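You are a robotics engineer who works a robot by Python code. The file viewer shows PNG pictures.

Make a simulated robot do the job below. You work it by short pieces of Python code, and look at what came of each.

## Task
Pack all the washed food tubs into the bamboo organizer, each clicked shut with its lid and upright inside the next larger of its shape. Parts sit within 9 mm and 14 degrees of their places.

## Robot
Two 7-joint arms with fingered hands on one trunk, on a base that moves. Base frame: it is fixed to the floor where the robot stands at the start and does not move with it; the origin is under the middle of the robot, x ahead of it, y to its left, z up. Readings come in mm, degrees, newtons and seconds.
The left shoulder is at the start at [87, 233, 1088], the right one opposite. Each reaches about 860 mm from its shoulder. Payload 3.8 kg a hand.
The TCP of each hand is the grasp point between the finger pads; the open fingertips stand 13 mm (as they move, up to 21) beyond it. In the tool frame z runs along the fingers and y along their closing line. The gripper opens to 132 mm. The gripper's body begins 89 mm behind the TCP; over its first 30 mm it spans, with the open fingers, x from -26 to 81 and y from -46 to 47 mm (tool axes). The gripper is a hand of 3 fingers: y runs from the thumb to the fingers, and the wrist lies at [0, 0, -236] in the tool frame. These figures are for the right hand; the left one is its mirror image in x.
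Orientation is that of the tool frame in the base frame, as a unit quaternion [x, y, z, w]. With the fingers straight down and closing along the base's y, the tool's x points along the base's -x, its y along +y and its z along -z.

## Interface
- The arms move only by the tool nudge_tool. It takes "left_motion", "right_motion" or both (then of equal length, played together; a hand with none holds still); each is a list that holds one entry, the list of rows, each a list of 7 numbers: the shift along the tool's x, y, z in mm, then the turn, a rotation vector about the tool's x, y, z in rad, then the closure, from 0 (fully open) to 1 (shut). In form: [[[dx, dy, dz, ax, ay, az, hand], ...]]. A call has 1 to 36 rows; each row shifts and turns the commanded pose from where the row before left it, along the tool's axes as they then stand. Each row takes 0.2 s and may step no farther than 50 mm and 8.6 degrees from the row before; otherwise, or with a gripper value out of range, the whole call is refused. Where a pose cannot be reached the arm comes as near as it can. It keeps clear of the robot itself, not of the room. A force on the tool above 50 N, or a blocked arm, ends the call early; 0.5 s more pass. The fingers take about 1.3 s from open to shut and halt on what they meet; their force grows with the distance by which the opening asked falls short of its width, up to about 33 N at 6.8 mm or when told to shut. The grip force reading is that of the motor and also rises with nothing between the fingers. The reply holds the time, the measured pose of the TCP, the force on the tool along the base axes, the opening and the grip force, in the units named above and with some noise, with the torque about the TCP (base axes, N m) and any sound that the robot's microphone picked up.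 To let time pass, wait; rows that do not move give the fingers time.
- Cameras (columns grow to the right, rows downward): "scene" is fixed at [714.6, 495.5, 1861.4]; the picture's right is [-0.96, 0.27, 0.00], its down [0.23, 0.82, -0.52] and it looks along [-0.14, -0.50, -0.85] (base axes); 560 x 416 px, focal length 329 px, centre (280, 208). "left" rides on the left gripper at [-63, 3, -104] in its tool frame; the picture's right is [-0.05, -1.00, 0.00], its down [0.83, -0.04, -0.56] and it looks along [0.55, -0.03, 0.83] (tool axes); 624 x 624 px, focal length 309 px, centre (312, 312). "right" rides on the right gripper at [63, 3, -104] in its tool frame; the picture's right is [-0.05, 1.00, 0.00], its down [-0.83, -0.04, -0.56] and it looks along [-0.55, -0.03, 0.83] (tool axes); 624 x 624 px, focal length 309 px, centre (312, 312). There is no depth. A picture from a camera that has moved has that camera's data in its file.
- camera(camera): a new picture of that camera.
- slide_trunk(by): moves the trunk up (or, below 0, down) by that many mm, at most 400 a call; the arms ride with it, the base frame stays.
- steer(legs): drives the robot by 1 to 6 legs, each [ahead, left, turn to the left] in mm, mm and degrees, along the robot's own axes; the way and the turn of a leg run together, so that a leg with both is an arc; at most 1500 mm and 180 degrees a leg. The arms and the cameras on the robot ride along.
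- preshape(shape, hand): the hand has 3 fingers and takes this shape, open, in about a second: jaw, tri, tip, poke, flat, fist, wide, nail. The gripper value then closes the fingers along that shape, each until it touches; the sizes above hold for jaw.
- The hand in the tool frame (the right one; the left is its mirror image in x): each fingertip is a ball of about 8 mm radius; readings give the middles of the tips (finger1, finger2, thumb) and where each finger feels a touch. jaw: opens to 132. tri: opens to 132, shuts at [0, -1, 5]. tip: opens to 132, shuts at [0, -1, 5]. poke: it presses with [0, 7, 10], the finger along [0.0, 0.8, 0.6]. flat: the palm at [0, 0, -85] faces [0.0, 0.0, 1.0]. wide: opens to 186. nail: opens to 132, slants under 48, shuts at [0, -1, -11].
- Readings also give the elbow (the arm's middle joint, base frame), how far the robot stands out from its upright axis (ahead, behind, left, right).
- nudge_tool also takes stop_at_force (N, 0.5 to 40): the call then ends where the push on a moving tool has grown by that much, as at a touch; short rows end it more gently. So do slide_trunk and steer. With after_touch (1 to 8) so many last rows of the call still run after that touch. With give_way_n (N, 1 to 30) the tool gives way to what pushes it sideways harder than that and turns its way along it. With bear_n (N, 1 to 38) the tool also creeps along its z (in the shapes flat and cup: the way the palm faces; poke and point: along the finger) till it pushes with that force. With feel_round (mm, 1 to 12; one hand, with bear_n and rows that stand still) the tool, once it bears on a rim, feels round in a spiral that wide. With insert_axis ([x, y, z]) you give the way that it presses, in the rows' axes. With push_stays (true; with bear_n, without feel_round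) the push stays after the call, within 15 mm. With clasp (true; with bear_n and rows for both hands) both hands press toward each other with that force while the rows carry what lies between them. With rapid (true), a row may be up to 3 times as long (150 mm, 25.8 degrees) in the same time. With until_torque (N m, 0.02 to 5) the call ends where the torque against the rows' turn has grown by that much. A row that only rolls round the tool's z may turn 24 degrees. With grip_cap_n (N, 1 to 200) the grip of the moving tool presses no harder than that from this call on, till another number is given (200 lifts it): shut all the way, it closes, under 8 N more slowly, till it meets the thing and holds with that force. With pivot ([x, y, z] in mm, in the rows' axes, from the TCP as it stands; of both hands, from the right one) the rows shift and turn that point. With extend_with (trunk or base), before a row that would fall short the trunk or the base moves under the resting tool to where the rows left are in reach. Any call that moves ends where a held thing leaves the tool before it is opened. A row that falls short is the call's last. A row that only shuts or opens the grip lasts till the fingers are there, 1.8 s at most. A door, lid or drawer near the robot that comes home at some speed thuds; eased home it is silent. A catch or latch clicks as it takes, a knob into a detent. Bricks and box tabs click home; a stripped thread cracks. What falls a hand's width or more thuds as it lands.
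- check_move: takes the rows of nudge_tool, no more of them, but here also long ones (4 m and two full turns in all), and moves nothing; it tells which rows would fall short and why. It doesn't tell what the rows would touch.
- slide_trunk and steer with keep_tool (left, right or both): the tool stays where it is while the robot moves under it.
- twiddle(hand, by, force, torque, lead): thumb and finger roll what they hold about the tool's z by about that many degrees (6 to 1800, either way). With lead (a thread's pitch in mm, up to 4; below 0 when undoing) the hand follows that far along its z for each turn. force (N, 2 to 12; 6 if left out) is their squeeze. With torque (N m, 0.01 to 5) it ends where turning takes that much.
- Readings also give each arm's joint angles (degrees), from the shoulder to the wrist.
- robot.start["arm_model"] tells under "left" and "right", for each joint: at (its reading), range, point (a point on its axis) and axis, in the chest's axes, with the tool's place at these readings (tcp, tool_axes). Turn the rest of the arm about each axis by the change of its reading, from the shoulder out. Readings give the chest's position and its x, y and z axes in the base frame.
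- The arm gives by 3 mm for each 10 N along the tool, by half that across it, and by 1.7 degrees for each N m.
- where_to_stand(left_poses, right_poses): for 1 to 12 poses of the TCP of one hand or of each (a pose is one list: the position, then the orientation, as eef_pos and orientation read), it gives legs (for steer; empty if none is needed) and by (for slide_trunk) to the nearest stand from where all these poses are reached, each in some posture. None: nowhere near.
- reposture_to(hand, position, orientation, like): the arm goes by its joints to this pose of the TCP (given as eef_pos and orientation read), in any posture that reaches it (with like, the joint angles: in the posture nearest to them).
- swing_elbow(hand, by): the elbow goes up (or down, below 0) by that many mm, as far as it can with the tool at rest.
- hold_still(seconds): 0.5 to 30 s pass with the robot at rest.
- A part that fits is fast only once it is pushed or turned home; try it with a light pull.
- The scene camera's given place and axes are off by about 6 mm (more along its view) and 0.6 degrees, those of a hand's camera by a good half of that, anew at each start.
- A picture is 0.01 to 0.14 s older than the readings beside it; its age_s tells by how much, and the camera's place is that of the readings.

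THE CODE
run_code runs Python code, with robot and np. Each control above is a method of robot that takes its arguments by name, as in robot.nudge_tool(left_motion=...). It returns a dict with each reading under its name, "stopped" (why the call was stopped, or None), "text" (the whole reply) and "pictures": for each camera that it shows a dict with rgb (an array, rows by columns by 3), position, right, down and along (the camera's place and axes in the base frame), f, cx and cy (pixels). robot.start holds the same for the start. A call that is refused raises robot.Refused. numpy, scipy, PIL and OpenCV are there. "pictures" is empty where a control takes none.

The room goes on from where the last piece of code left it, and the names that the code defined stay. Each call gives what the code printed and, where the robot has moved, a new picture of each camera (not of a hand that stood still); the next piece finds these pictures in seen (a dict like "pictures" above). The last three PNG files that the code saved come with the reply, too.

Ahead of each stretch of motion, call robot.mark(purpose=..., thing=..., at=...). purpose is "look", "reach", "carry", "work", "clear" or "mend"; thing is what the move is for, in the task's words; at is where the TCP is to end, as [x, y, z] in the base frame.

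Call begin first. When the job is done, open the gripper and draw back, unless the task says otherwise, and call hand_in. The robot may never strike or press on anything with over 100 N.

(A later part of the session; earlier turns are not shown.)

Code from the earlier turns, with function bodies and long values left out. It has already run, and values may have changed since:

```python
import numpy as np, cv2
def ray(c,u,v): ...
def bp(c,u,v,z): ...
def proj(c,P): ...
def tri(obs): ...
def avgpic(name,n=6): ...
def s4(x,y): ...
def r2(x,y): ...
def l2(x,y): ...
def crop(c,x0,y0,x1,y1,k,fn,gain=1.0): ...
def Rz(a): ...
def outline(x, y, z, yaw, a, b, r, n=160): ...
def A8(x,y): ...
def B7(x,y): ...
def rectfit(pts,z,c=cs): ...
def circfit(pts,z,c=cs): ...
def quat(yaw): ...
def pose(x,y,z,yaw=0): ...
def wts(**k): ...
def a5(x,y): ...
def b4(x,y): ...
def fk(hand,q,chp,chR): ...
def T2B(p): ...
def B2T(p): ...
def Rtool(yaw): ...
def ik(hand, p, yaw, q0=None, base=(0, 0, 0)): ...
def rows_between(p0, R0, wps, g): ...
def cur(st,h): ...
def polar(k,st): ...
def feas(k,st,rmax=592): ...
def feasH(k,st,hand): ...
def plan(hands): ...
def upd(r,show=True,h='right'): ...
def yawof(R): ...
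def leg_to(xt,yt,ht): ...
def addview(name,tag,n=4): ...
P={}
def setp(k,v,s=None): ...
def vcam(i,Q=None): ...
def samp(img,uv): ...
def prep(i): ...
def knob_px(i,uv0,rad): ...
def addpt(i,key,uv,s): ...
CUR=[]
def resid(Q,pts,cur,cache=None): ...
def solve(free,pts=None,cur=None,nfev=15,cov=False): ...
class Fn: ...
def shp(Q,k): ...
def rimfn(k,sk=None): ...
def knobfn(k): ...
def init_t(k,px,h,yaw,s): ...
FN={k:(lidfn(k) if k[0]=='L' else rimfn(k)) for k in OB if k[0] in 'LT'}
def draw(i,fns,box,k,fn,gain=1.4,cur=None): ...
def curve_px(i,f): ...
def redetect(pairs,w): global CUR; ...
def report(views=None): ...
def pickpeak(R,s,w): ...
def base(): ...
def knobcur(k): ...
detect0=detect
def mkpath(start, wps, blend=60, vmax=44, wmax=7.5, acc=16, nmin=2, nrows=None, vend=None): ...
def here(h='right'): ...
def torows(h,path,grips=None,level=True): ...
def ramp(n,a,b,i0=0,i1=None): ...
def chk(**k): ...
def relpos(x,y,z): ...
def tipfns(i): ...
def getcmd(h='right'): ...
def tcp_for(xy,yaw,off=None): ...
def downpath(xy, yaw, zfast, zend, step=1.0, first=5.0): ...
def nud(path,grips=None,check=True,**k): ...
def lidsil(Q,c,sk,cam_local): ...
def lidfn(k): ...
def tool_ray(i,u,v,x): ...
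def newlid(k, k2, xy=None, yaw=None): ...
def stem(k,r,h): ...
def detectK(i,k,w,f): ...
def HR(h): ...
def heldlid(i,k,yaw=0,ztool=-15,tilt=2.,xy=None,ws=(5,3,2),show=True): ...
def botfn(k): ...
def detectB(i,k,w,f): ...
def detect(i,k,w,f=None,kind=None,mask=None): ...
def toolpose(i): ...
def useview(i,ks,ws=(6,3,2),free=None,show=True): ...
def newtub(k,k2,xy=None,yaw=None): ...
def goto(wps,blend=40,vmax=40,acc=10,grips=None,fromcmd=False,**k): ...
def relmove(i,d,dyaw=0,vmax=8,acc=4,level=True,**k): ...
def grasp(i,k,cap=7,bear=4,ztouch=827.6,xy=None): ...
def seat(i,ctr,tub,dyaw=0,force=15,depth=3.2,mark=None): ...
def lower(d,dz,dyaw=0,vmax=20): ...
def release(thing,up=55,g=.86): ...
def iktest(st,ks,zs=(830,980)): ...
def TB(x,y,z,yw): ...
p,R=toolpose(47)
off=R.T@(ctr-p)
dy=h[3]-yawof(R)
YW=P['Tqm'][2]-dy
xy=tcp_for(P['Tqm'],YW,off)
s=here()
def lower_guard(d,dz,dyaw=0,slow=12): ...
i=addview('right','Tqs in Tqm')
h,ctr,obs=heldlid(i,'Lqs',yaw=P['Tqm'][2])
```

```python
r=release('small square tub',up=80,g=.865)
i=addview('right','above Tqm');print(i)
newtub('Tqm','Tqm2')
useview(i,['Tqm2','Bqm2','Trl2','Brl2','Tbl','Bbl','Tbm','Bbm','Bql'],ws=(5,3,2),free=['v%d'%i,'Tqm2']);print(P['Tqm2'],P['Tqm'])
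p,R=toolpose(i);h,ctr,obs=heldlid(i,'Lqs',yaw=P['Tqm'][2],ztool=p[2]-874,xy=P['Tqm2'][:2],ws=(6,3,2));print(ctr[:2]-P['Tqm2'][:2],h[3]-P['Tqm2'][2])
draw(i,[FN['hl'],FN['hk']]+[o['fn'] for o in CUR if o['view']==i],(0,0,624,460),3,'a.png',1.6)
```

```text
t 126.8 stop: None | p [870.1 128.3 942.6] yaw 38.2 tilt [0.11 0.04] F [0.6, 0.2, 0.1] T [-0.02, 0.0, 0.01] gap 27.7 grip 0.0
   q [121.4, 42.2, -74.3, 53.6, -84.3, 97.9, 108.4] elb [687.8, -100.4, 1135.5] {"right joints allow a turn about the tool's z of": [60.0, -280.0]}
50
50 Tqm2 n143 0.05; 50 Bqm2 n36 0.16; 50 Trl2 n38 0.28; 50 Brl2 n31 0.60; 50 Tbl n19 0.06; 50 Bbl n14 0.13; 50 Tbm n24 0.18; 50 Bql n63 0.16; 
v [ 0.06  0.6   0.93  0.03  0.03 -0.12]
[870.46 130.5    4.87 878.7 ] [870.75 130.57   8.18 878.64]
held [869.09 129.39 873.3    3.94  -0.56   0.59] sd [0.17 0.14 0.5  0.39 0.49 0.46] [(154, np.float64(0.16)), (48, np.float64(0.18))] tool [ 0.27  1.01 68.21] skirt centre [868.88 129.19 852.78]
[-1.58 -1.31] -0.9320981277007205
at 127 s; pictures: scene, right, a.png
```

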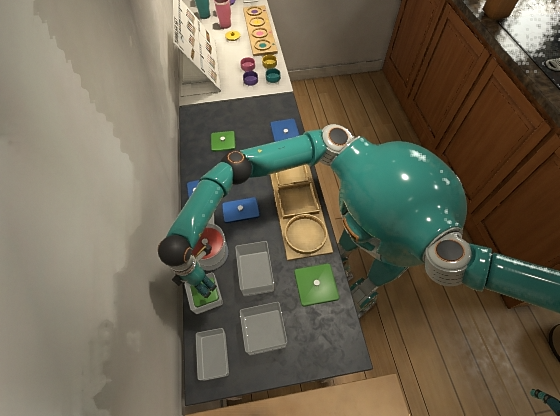

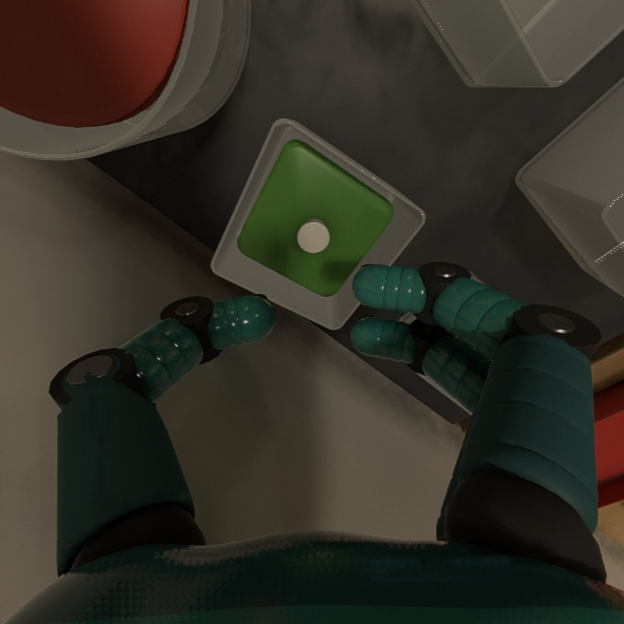

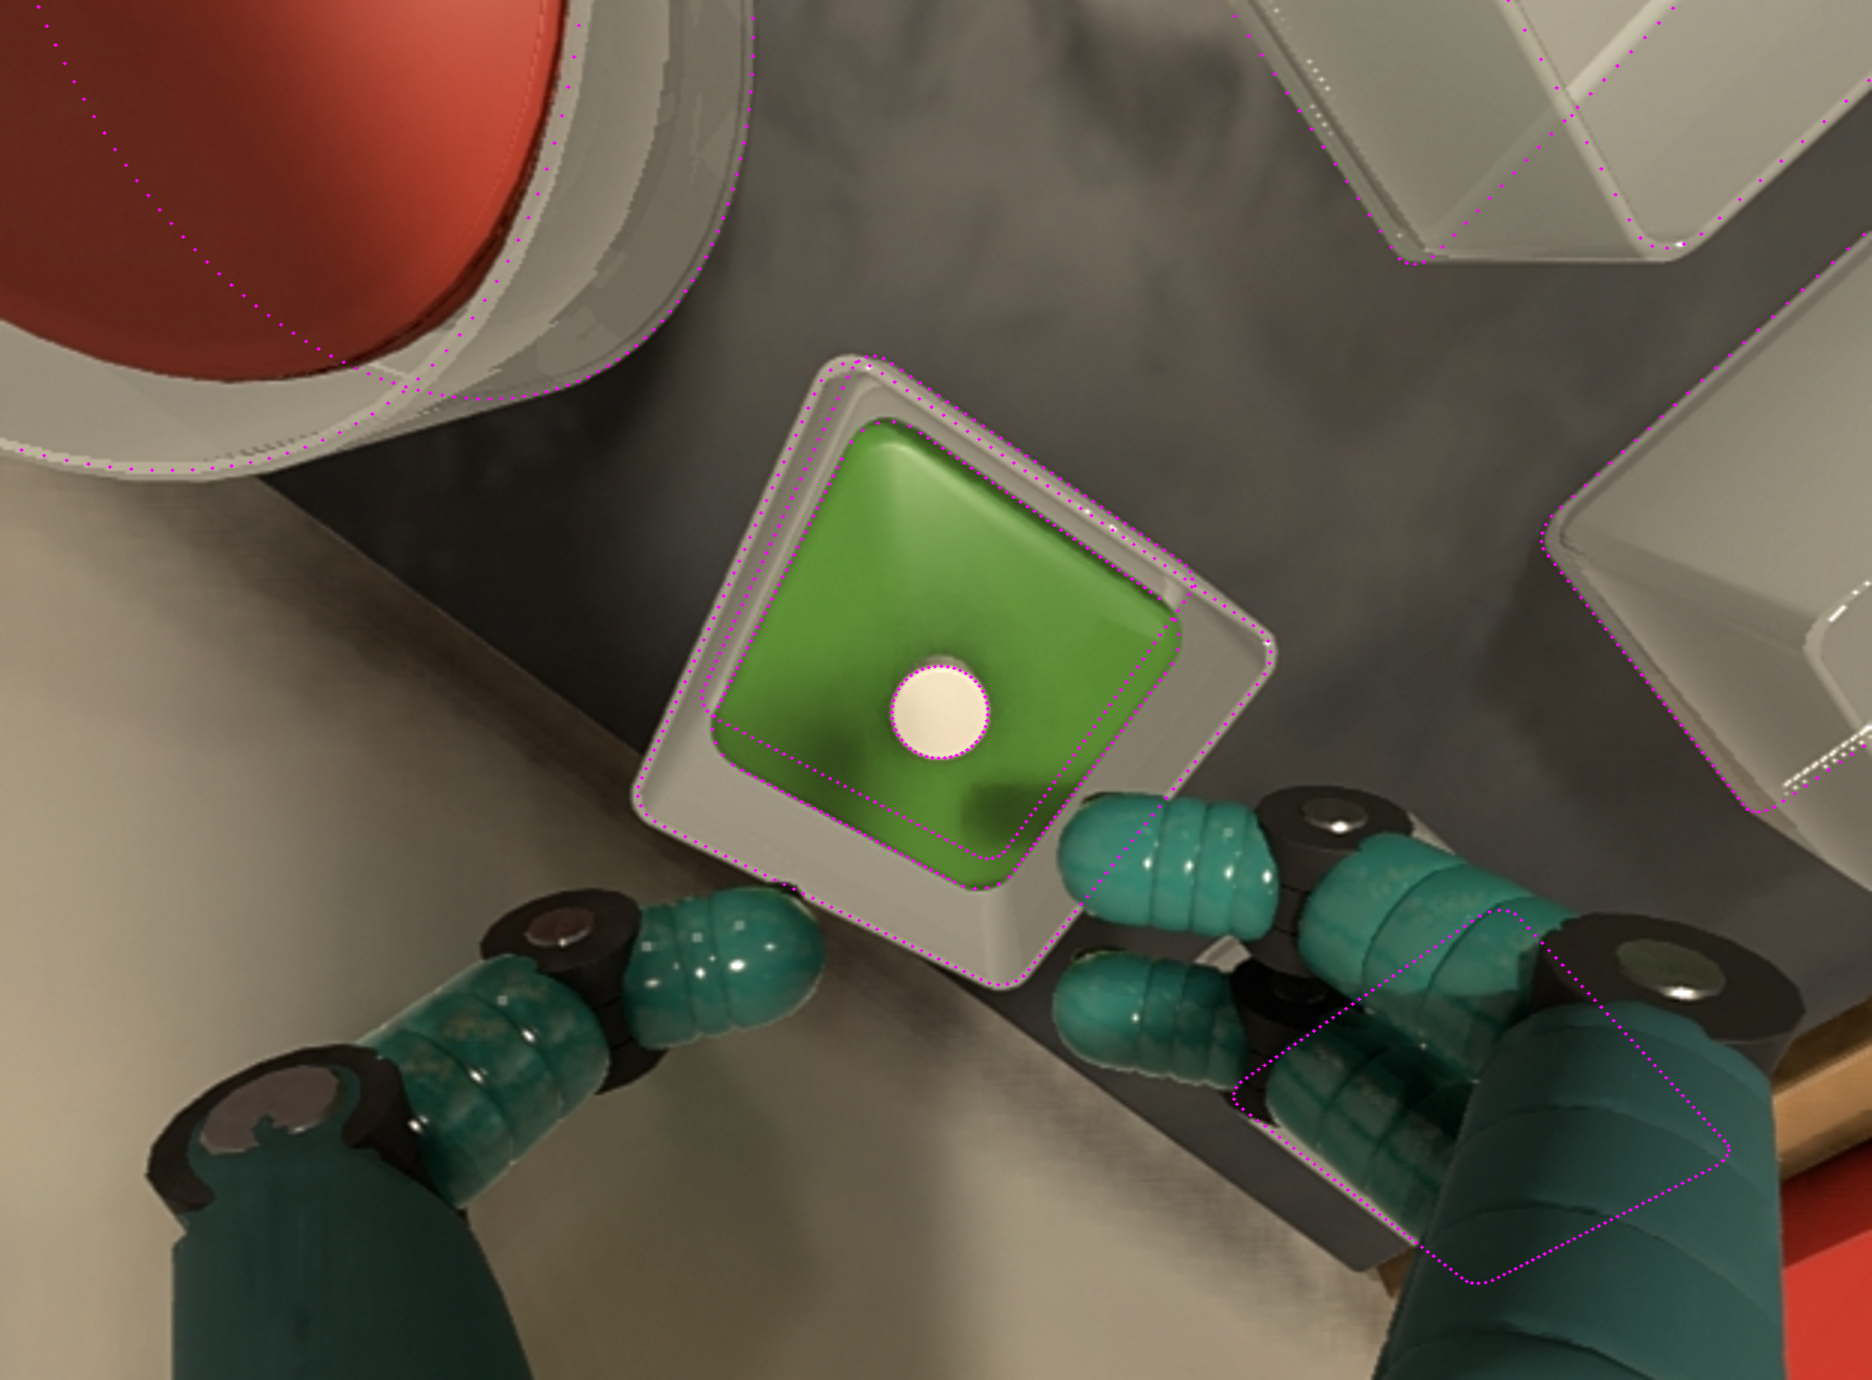

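```python
YW=17.;xy=tcp_for(P['Lqm'],YW)
robot.mark(purpose='reach',thing='lid of the middle square tub',at=[*map(float,xy),827])
r=goto([TB(800,-40,948,30),(*xy,895,YW),(*xy,848,YW)],blend=[120,45],vmax=46,acc=12)
i=addview('right','over Lqm');print(i)
useview(i,['Lqm','Kqm','Lrl','Krl','Lbs','Kbs'],ws=(4,2),free=['v%d'%i,'Lqm'])
p,R=toolpose(i);print(p,R.T@(np.r_[P['Lqm'][:2],P['zk']]-p),P['Lqm'])
j,off,dy=grasp(i,'Lqm',cap=8);print(j,off,dy)
```

```text
t 130.9 stop: None | p [ 690.4 -509.4  846.5] yaw 17.0 tilt [-0.32 -0.16] F [-0.1, -0.1, -0.5] T [0.04, 0.03, -0.02] gap 27.7 grip 0.1
   q [93.8, 128.7, -98.0, 88.5, -64.5, 67.7, 65.9] elb [416.6, -450.1, 1186.9] {"right joints allow a turn about the tool's z of": [110.0, -240.0]}
   rows 19 aim [ 690.76 -509.7   848.     17.  ] tips [[11.3, 22.7, -11.1], [-11.9, 22.7, -10.7], [-0.5, -24.1, -11.2]]
51
51 Lqm n117 0.50; 51 Kqm n41 0.13; 51 Lrl n27 0.22; 51 Lbs n13 0.10; 
v [-0.25  0.52  0.48 -0.03  0.01  0.01]
[ 691.31 -507.87  847.11] [ 1.03 -0.27  6.13] [ 690.38 -508.45   -9.35]
t 132.2 stop: None | p [ 689.2 -510.8  831.4] yaw 16.9 tilt [-0.03  0.23] F [0.3, 0.2, 0.8] T [0.0, 0.05, -0.03] gap 27.7 grip 0.0
   q [96.0, 128.0, -102.1, 88.1, -64.3, 65.5, 65.1] elb [420.2, -445.6, 1180.4] {"right joints allow a turn about the tool's z of": [110.0, -240.0]}
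t 135.4 stop: None | p [ 690.2 -510.9  826.7] yaw 17.0 tilt [-0.05  0.34] F [0.3, 1.3, 4.5] T [0.02, 0.03, -0.06] gap 9.8 grip 8.4
   q [95.6, 127.4, -102.8, 87.8, -63.8, 64.4, 64.8] elb [419.9, -449.5, 1178.7] {'left_mean force': [0.01, 0.09, 0.02], 'right_mean force': [-0.08, -0.03, 1.81], 'right_touch': [[8.6, 8.6, -9.0], [-8.3, 9.4, -10.9], [0.3, -8.8, -12.3]], "right joints allow a turn about the tool's z of": [110.0, -240.0]}
   tips [[12.5, 11.1, -11.2], [-12.0, 11.5, -11.4], [-0.1, -15.4, -12.9]]
held [ 691.77 -510.64  839.4    -8.83    0.45    0.74] sd [0.1  0.08 0.15 0.18 0.29 0.2 ] [(120, np.float64(0.19)), (24, np.float64(0.12))] tool [ -0.84   0.86 -14.79] skirt centre [ 691.5  -510.48  818.89]
52 [-0.61  0.97  5.73] -25.85327851959684
at 135 s; pictures: scene, right
```

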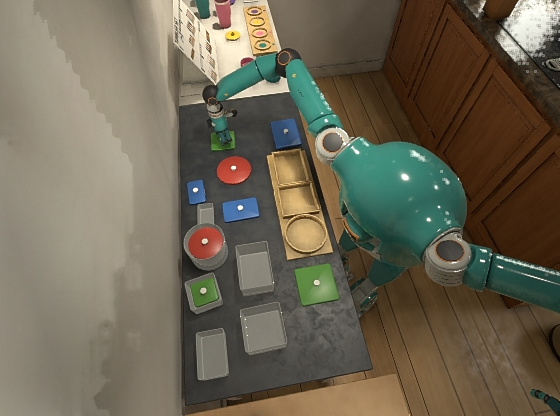

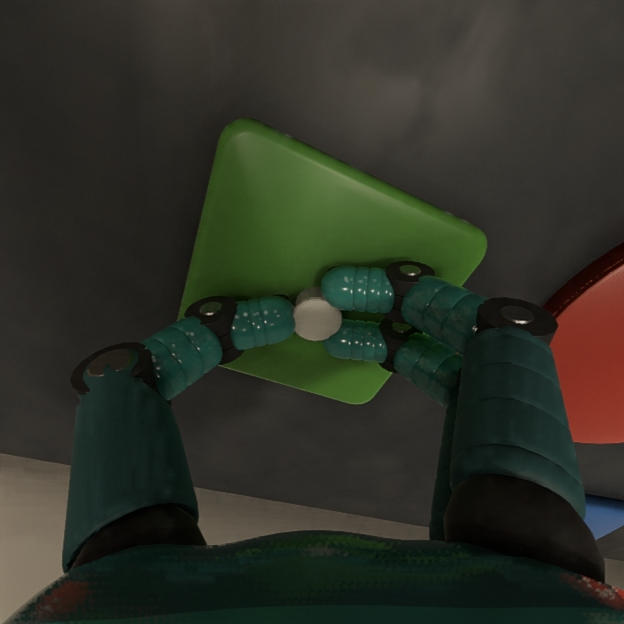

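```python
YW=P['Tqm2'][2]-dy;xy=tcp_for(P['Tqm2'],YW,off);print(YW)
robot.mark(purpose='carry',thing='lid of the middle square tub',at=[*map(float,xy),880])
s=here();r=goto([(s[0],s[1],900,s[3]),TB(790,-90,948,25),(*xy,946,YW),(*xy,897,YW)],blend=[50,80,28],vmax=42,acc=7,fromcmd=True)
i=addview('right','lid over Tqm');print(i)
useview(i,['Trl2','Brl2','Tbl','Bbl','Tbm','Bbm','Bql'],ws=(4,2),free=['v%d'%i]);h,ctr,obs=heldlid(i,'Lqm',yaw=YW+dy);print(ctr-P['Tqm2'][[0,1,3]],h[3]-P['Tqm2'][2])
draw(i,[FN['hl'],FN['hk'],FN['Bqm2']]+[o['fn'] for o in CUR if o['view']==i],(0,0,624,460),3,'a.png',1.6)
```

```text
30.720724469147846
cmd dz 2.0802658219353134
t 140.7 stop: None | p [870.8 130.1 894.9] yaw 30.4 tilt [0.22 0.06] F [0.2, 0.8, -0.6] T [0.0, -0.01, 0.0] gap 9.2 grip 8.8
   q [115.7, 41.7, -71.7, 56.0, -88.7, 95.0, 117.5] elb [685.6, -106.5, 1104.7] {'right_touch': [[6.8, 7.5, -12.0], [-7.2, 7.0, -12.1], [-0.5, -9.3, -12.6]], "right joints allow a turn about the tool's z of": [50.0, -290.0]}
   rows 24 aim [870.43 129.35 899.08  30.72] tips [[12.8, 10.8, -12.1], [-12.0, 11.5, -11.4], [-1.0, -15.3, -11.9]]
53
53 Trl2 n13 0.27; 53 Brl2 n31 0.29; 53 Bbl n8 0.08; 53 Tbm n34 0.09; 53 Bbm n14 0.83; 53 Bql n27 0.25; 
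v [ 0.84 -0.31  1.32  0.04 -0.05  0.02]
held [871.68 131.01 907.82   3.89   0.71   2.04] sd [0.12 0.12 0.22 0.16 0.42 0.4 ] [(65, np.float64(0.09)), (13, np.float64(0.04))] tool [ -1.34   0.6  -14.22] skirt centre [870.95 131.27 887.31]
[0.49 0.77 8.62] -0.9777859856913453
at 141 s; pictures: scene, right, a.png
```

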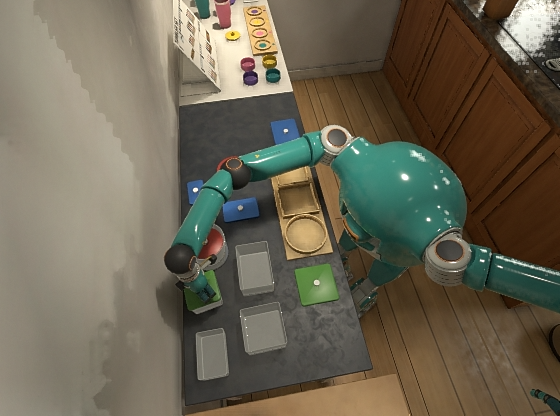

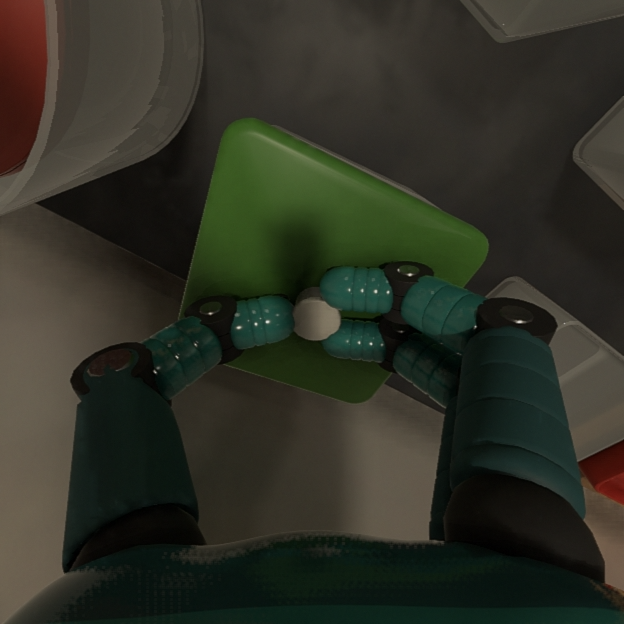

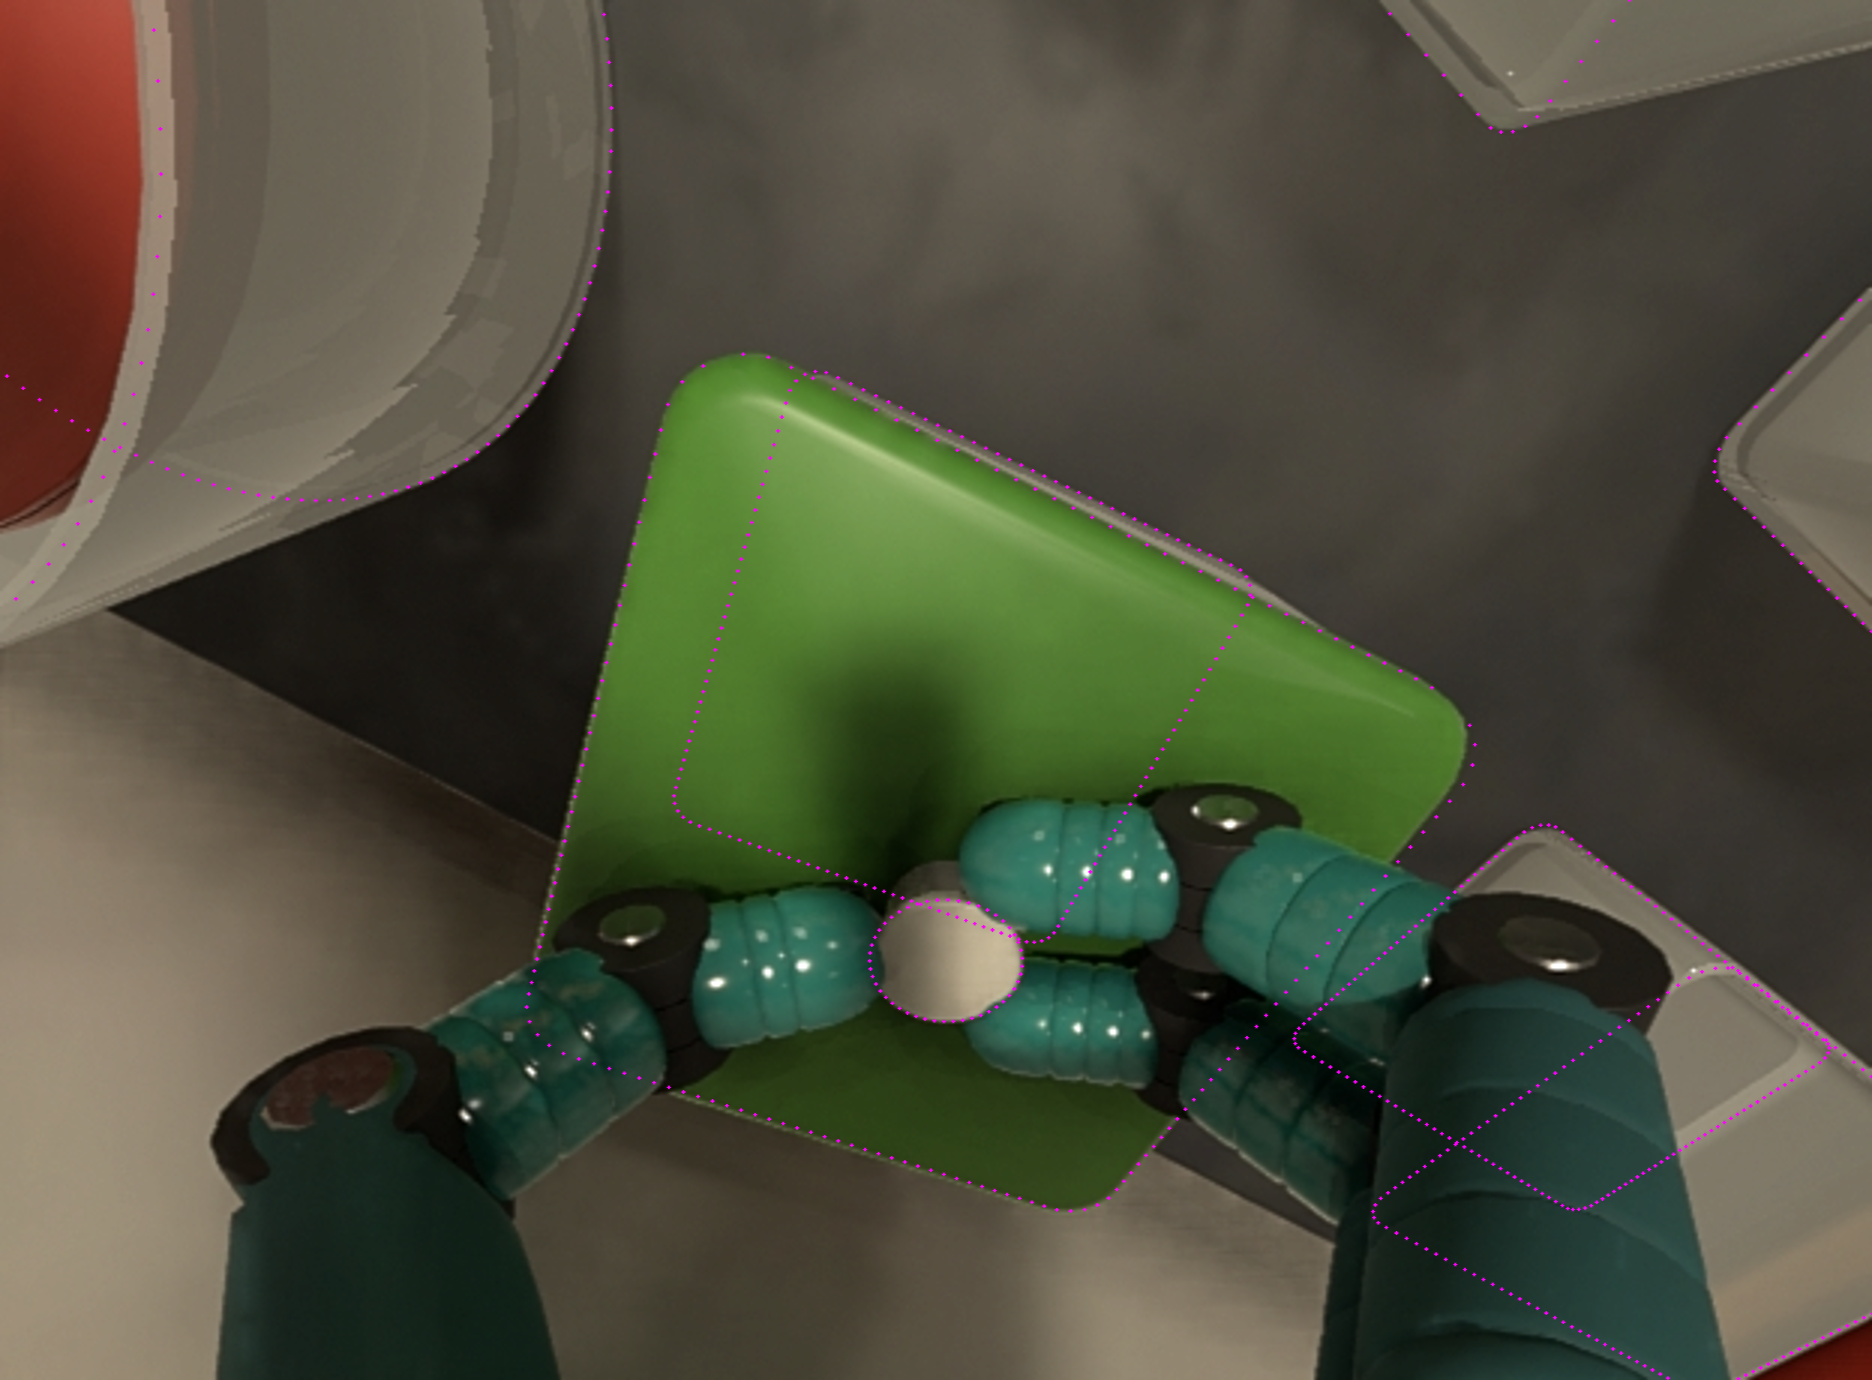

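```python
def detectL(i,k,w,f):
    v=prep(i);uv,n,t,ppm,ok=curve_px(i,f)
    if ok.sum()<8: return None
    s=np.arange(-w-1,w+1.01,.2);ar=np.arange(len(uv))
    def prof(img,d=0):
        U=uv[:,None]+(s[None,:,None]+d)*n[:,None]
        return (samp(img,U)+samp(img,U+t[:,None])+samp(img,U-t[:,None]))/3
    ci={'r':0,'q':1,'b':2}[k[1]]
    if 'c%d'%ci not in v:
        a=v['ch'];o=[a[m] for m in range(3) if m!=ci]
        v['c%d'%ci]=(a[ci]-np.maximum(*o))/(a[0]+a[1]+a[2]+150)
    im=v['c%d'%ci];R=prof(im,-.7)-prof(im,.7)
    j,sj,good=pickpeak(R,s,w+1);U=uv+sj[:,None]*n
    col=np.stack([samp(a,U+2.5*n) for a in v['ch']],1);cin=np.stack([samp(a,U-2.5*n) for a in v['ch']],1)
    ok&=good&(R[ar,j]>.015)&(samp(im,U-2.5*n)>(.06 if ci==0 else .03))&(col[:,1]<col[:,0]*1.15+3)&(abs(sj)<w)
    if ci==1: ok&=cin[:,2]<cin[:,0]
    if ok.sum()<8: return None
    L=np.linalg.norm(np.diff(uv[ok],axis=0),axis=1);L=np.minimum(L,10).sum()
    sig=.8*np.sqrt(ok.sum()/min(12,max(3,L/12)))*(1.0 if v['name']=='scene' else .7)
    return dict(view=i,k=k,fn=f,keys=f.keys,idx=np.where(ok)[0],uv=U[ok],n=n[ok],s=sig,rob=max(.5,w/5))
def detect(i,k,w,f=None,kind=None,mask=None):
    kd=kind or k[0]
    if kd=='K': return detectK(i,k,w,f or FN[k])
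    if kd=='B': return detectB(i,k,w,f or FN[k])
    if kd=='L': return detectL(i,k,w,f or FN[k])
    return detect0(i,k,w,f,kind,mask)
heldlid(52,'Lqm',yaw=-9)
h,ctr,obs=heldlid(53,'Lqm',yaw=YW+dy);print(ctr-P['Tqm2'][[0,1,3]],h[3]-P['Tqm2'][2])
draw(53,[FN['hl'],FN['hk']],(160,100,520,420),4,'a.png',1.8,cur=obs)
```

```text
held [ 691.76 -510.63  839.41   -8.83    0.41    0.71] sd [0.1  0.08 0.15 0.18 0.28 0.2 ] [(121, np.float64(0.21)), (25, np.float64(0.12))] tool [ -0.83   0.87 -14.79] skirt centre [ 691.5  -510.48  818.89]
held [871.65 131.01 907.86   3.78   0.41   1.64] sd [0.09 0.09 0.16 0.18 0.29 0.22] [(120, np.float64(0.31)), (13, np.float64(0.1))] tool [ -1.31   0.61 -14.26] skirt centre [871.06 131.15 887.35]
[0.61 0.66 8.66] -1.0883522230432354
at 141 s; pictures: a.png
```

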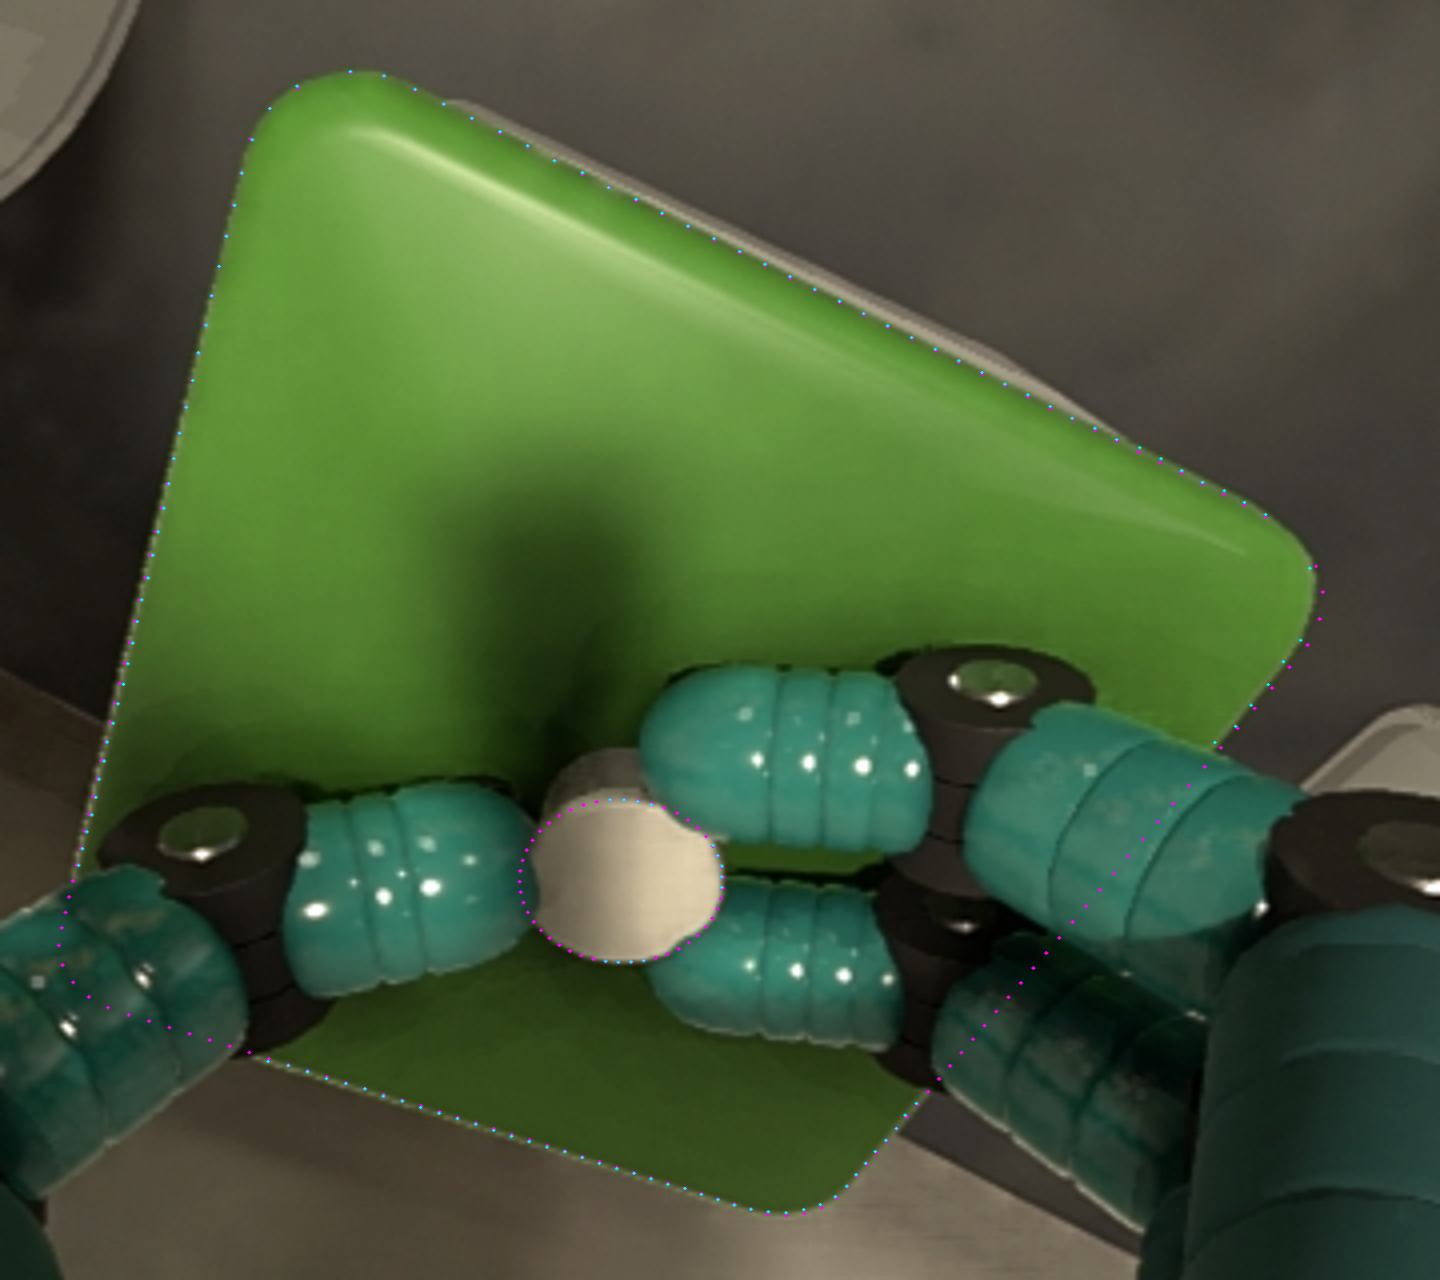

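```python
r=seat(53,ctr,'Tqm2',dyaw=P['Tqm2'][2]-h[3]+.2,mark='lid of the middle square tub')
i=addview('right','pressed Tqm');print(i)
useview(i,['Brl2','Bbl','Tbm','Bbm','Bql'],ws=(4,2),free=['v%d'%i]);h,ctr,obs=heldlid(i,'Lqm',yaw=P['Tqm2'][2]);print(ctr-P['Tqm2'][[0,1,3]],h[3]-P['Tqm2'][2])
```

```text
t 141.7 stop: None | p [870.1 127.3 882.6] yaw 31.8 tilt [ 0.02 -0.47] F [-0.2, -0.4, -0.1] T [0.0, -0.02, -0.01] gap 9.2 grip 8.3
   q [114.9, 41.5, -72.0, 56.2, -89.1, 94.4, 116.2] elb [686.8, -104.4, 1097.5] {'right_touch': [[6.4, 7.9, -11.8], [-8.5, 7.6, -12.0], [0.2, -7.2, -13.6]], "right joints allow a turn about the tool's z of": [50.0, -280.0]}
t 143.0 stop: None | p [870.  128.  879.8] yaw 31.8 tilt [ 0.39 -0.13] F [-0.4, -0.7, 12.6] T [0.01, -0.02, 0.02] gap 10.8 grip 7.9
   q [114.4, 41.4, -72.0, 56.4, -89.3, 93.7, 116.4] elb [691.3, -106.6, 1093.8] {'left_mean force': [-0.32, 0.32, -0.16], 'right_mean force': [-0.3, -0.53, 11.28], 'right_touch': [[8.4, 8.3, -8.6], [-8.5, 8.0, -7.8], [0.2, -11.5, -9.5]], "right joints allow a turn about the tool's z of": [50.0, -280.0], 'heard': 'snap'}
   tips [[12.2, 10.5, -12.0], [-11.7, 10.4, -12.2], [0.2, -14.9, -12.8]]
54
54 Brl2 n29 0.13; 54 Tbm n32 0.12; 54 Bbm n9 0.83; 54 Bql n16 0.47; 
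v [ 1.86 -0.86  1.17  0.04  0.01 -0.03]
held [870.78 130.31 894.33   4.93  -0.34   1.07] sd [0.09 0.09 0.16 0.19 0.29 0.23] [(120, np.float64(0.41)), (12, np.float64(0.06))] tool [ -1.03   0.19 -15.46] skirt centre [870.4  130.18 873.81]
[-0.06 -0.31 -4.88] 0.06328569760031755
at 143 s; pictures: scene, right
```

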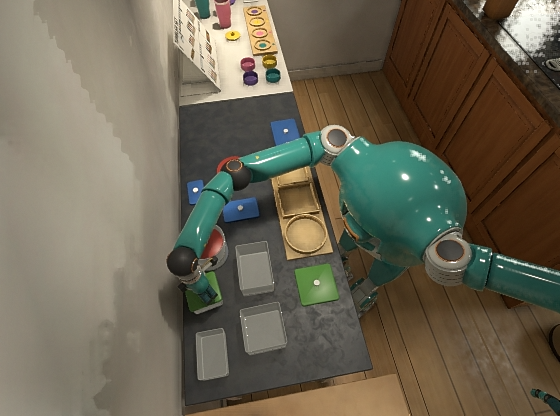

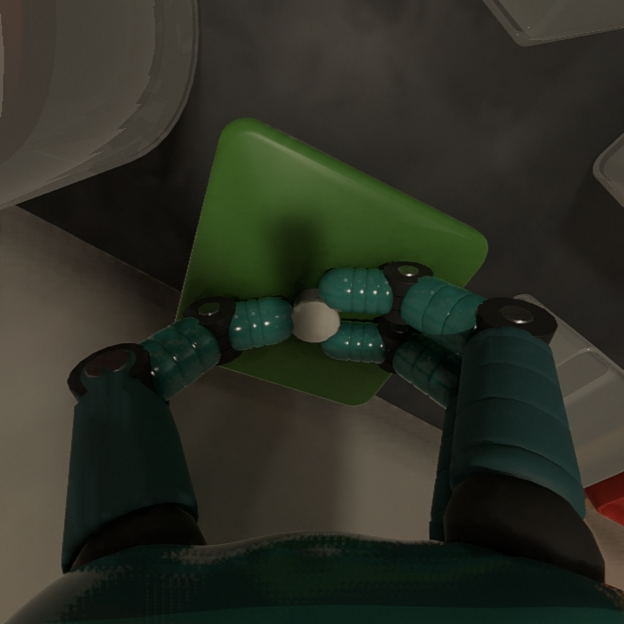

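```python
p,R=toolpose(54);off=R.T@(ctr-p);dy=h[3]-yawof(R);YW=P['Tql'][2]-dy;xy=tcp_for(P['Tql'],YW,off);print(YW,P['Tql'])
robot.mark(purpose='carry',thing='middle square tub',at=[*map(float,xy),883])
s=here();r=goto([(s[0],s[1],982,s[3]),(*xy,982,YW),(*xy,972,YW)],blend=[45,9],vmax=30,acc=5,fromcmd=True)
i=addview('right','Tqm over Tql');print(i)
useview(i,['Tql','Bql','Tbl','Bbl','Tbm','Bbm','Lql'],ws=(4,2),free=['v%d'%i,'Tql','Tbm']);h,ctr,obs=heldlid(i,'Lqm',yaw=YW+dy);print(ctr-P['Tql'][[0,1,3]],h[3]-P['Tql'][2],P['Tql'])
draw(i,[FN['hl'],FN['hk']]+[o['fn'] for o in CUR if o['view']==i],(0,0,624,500),3,'a.png',1.6)
```

```text
22.590182659806736 [718.6  287.67  -4.3  902.63]
cmd dz 7.721480922340447
t 146.8 stop: None | p [717.3 286.9 972.8] yaw 22.7 tilt [-0.45 -0.09] F [-0.7, -0.2, -1.8] T [-0.04, 0.0, -0.01] gap 8.8 grip 7.8
   q [128.1, 23.3, -69.5, 57.4, -83.4, 101.3, 148.5] elb [646.3, 3.5, 1146.9] {'right_touch': [[7.0, 7.8, -12.0], [-6.6, 7.0, -9.9], [0.5, -9.0, -12.0]], "right joints allow a turn about the tool's z of": [20.0, -320.0]}
   rows 17 aim [718.24 287.08 979.72  22.59] tips [[11.7, 11.5, -11.2], [-12.5, 11.1, -12.3], [-1.1, -14.9, -11.8]]
55
55 Tql n51 0.12; 55 Tbl n56 0.07; 55 Bbl n42 0.20; 55 Tbm n44 0.08; 
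v [ 0.17  0.37 -0.26 -0.01 -0.04  0.04]
held [719.57 288.88 985.61  -3.9    1.88   1.75] sd [0.1  0.1  0.15 0.17 0.29 0.22] [(121, np.float64(0.17)), (20, np.float64(0.15))] tool [ -1.06   0.74 -14.01] skirt centre [718.94 289.55 965.11]
[ 0.35  1.94 62.48] 0.49119786582633074 [718.6  287.61  -4.39 902.63]
at 147 s; pictures: scene, right, a.png
```

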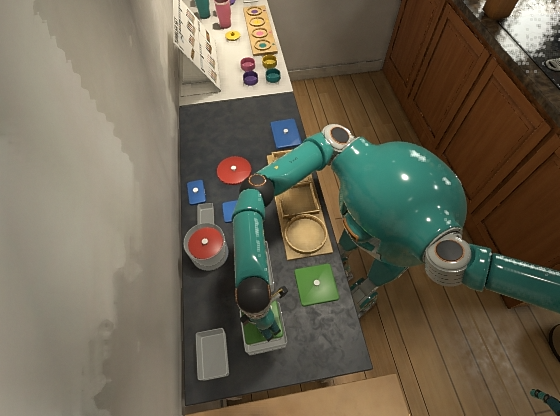

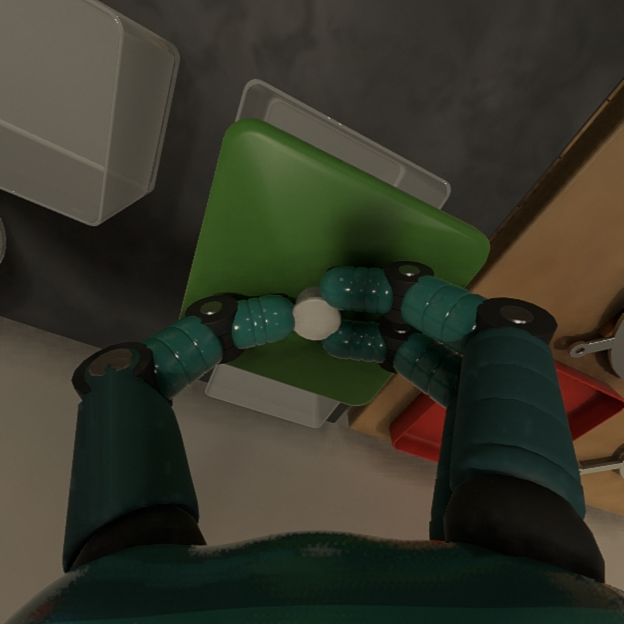

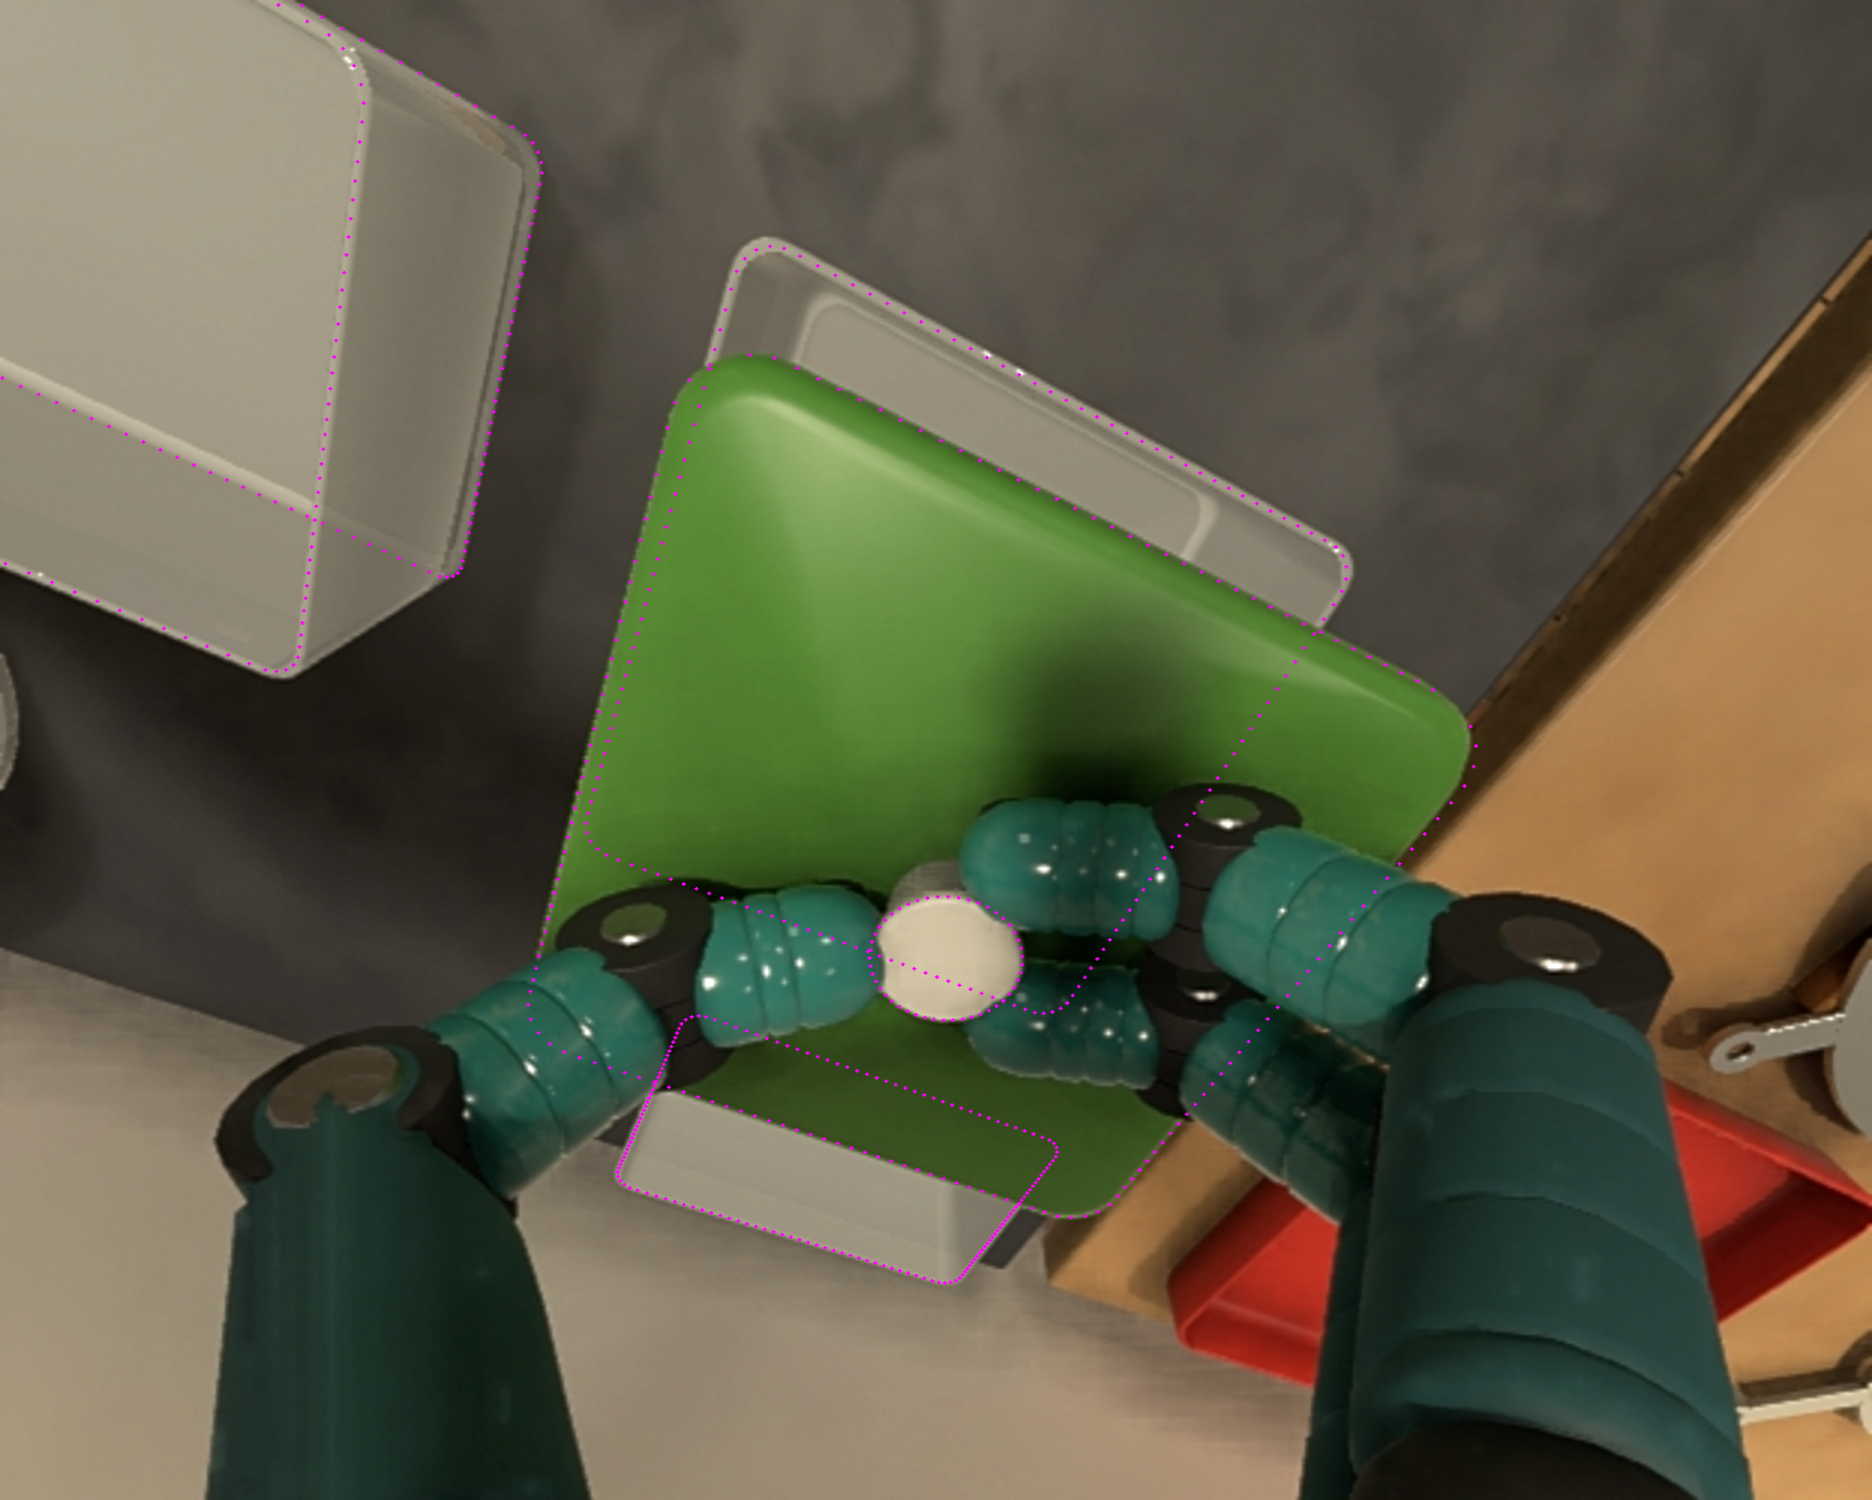

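```python
d=P['Tql'][:2]-(ctr+HR(h)@[0,0,-25])[:2]
r=lower(d,876.1-ctr[2]+.7,dyaw=P['Tql'][2]-h[3],vmax=22)
i=addview('right','Tqm in Tql');print(i)
useview(i,['Tql','Tbl','Bbl','Tbm'],ws=(4,2),free=['v%d'%i]);h,ctr,obs=heldlid(i,'Lqm',yaw=P['Tql'][2]);print(ctr-P['Tql'][[0,1,3]],h[3]-P['Tql'][2])
```

```text
t 149.1 stop: None | p [718.7 285.1 886. ] yaw 22.3 tilt [-0.32 -0.18] F [0.9, 0.8, 1.5] T [-0.05, -0.03, 0.03] gap 8.9 grip 8.2
   q [120.1, 23.9, -72.8, 63.6, -87.4, 93.8, 151.6] elb [657.0, -5.1, 1102.6] {'right_touch': [[6.6, 8.2, -11.9], [-6.5, 6.6, -10.6], [-0.5, -9.6, -8.5]], "right joints allow a turn about the tool's z of": [20.0, -320.0]}
   rows 10 aim [717.71 284.14 884.49  22.24]
56
56 Tql n128 0.30; 56 Bbl n41 0.35; 56 Tbm n78 0.32; 
v [ 0.16 -0.24  0.66  0.03  0.01  0.07]
held [719.58 287.24 898.68  -4.38   0.35   1.03] sd [0.1  0.09 0.15 0.16 0.29 0.21] [(119, np.float64(0.12)), (17, np.float64(0.14))] tool [ -1.01   1.12 -13.92] skirt centre [719.21 287.36 878.16]
[  0.62  -0.25 -24.47] 0.015230158725787923
at 149 s; pictures: scene, right
```

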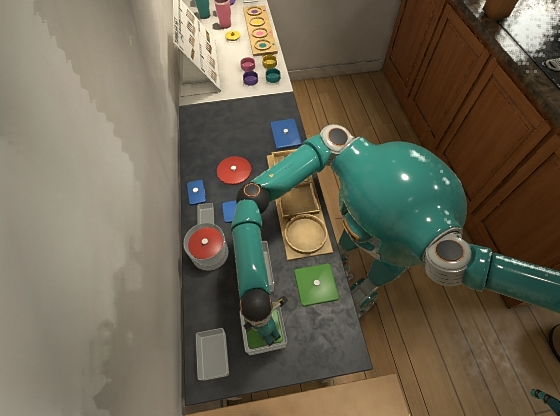

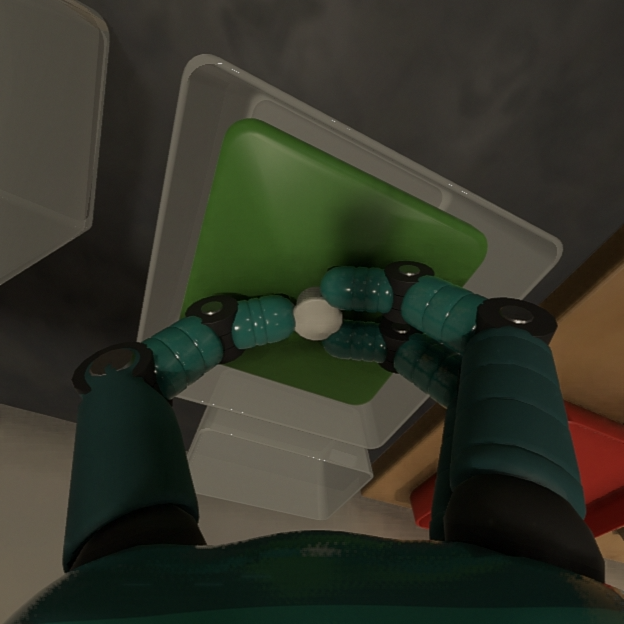

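```python
import inspect
r=release('middle square tub',up=60,g=.85)
i=addview('right','after M square nested')
newtub('Tql','Tql2')
sd=useview(i,['Tql2','Tbm','Tbl'],ws=(5,3,2),free=['v%d'%i,'Tql2','Tbm','Tbl'])
print(i,P['Tql2'],P['Tbm'],P['Tbl'],sd)
h,ctr,obs=heldlid(i,'Lqm',yaw=P['Tql2'][2],ztool=45,xy=P['Tql2'][:2])
draw(i,[FN['Tql2'],FN['Tbm'],FN['Tbl'],FN['hl'],FN['hk']],(0,0,624,624),2,'a.png')
```

```text
t 151.9 stop: None | p [719.5 284.9 944.3] yaw 22.1 tilt [-0.34 -0.07] F [-0.1, 0.4, 0.2] T [-0.02, 0.01, 0.0] gap 28.5 grip 0.0
   q [125.4, 24.2, -70.5, 60.5, -84.4, 98.8, 150.2] elb [654.4, -5.6, 1131.9] {"right joints allow a turn about the tool's z of": [20.0, -320.0]}
57 Tql2 n120 0.08; 57 Tbm n122 0.22; 57 Tbl n47 0.04; 
v [ 0.64 -1.14  1.05  0.03  0.01  0.06]
57 [718.57 287.62  -4.57 902.57] [876.19 311.08  -5.95 875.26] [698.31  99.17  -6.39 898.39] {'v57': array([0.24, 0.22, 0.16, 0.05, 0.05, 0.04]), 'Tql2': array([0.16, 0.13, 0.1 , 0.2 ]), 'Tbm': array([0.06, 0.09, 0.08, 0.06]), 'Tbl': array([0.02, 0.03, 0.02, 0.03])}
held [719.43 287.53 897.85  -4.3   -0.54   0.79] sd [0.13 0.1  0.3  0.23 0.38 0.32] [(130, np.float64(0.08)), (48, np.float64(0.09))] tool [-0.85  2.03 46.21] skirt centre [719.15 287.33 877.34]
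at 152 s; pictures: scene, right, a.png
```

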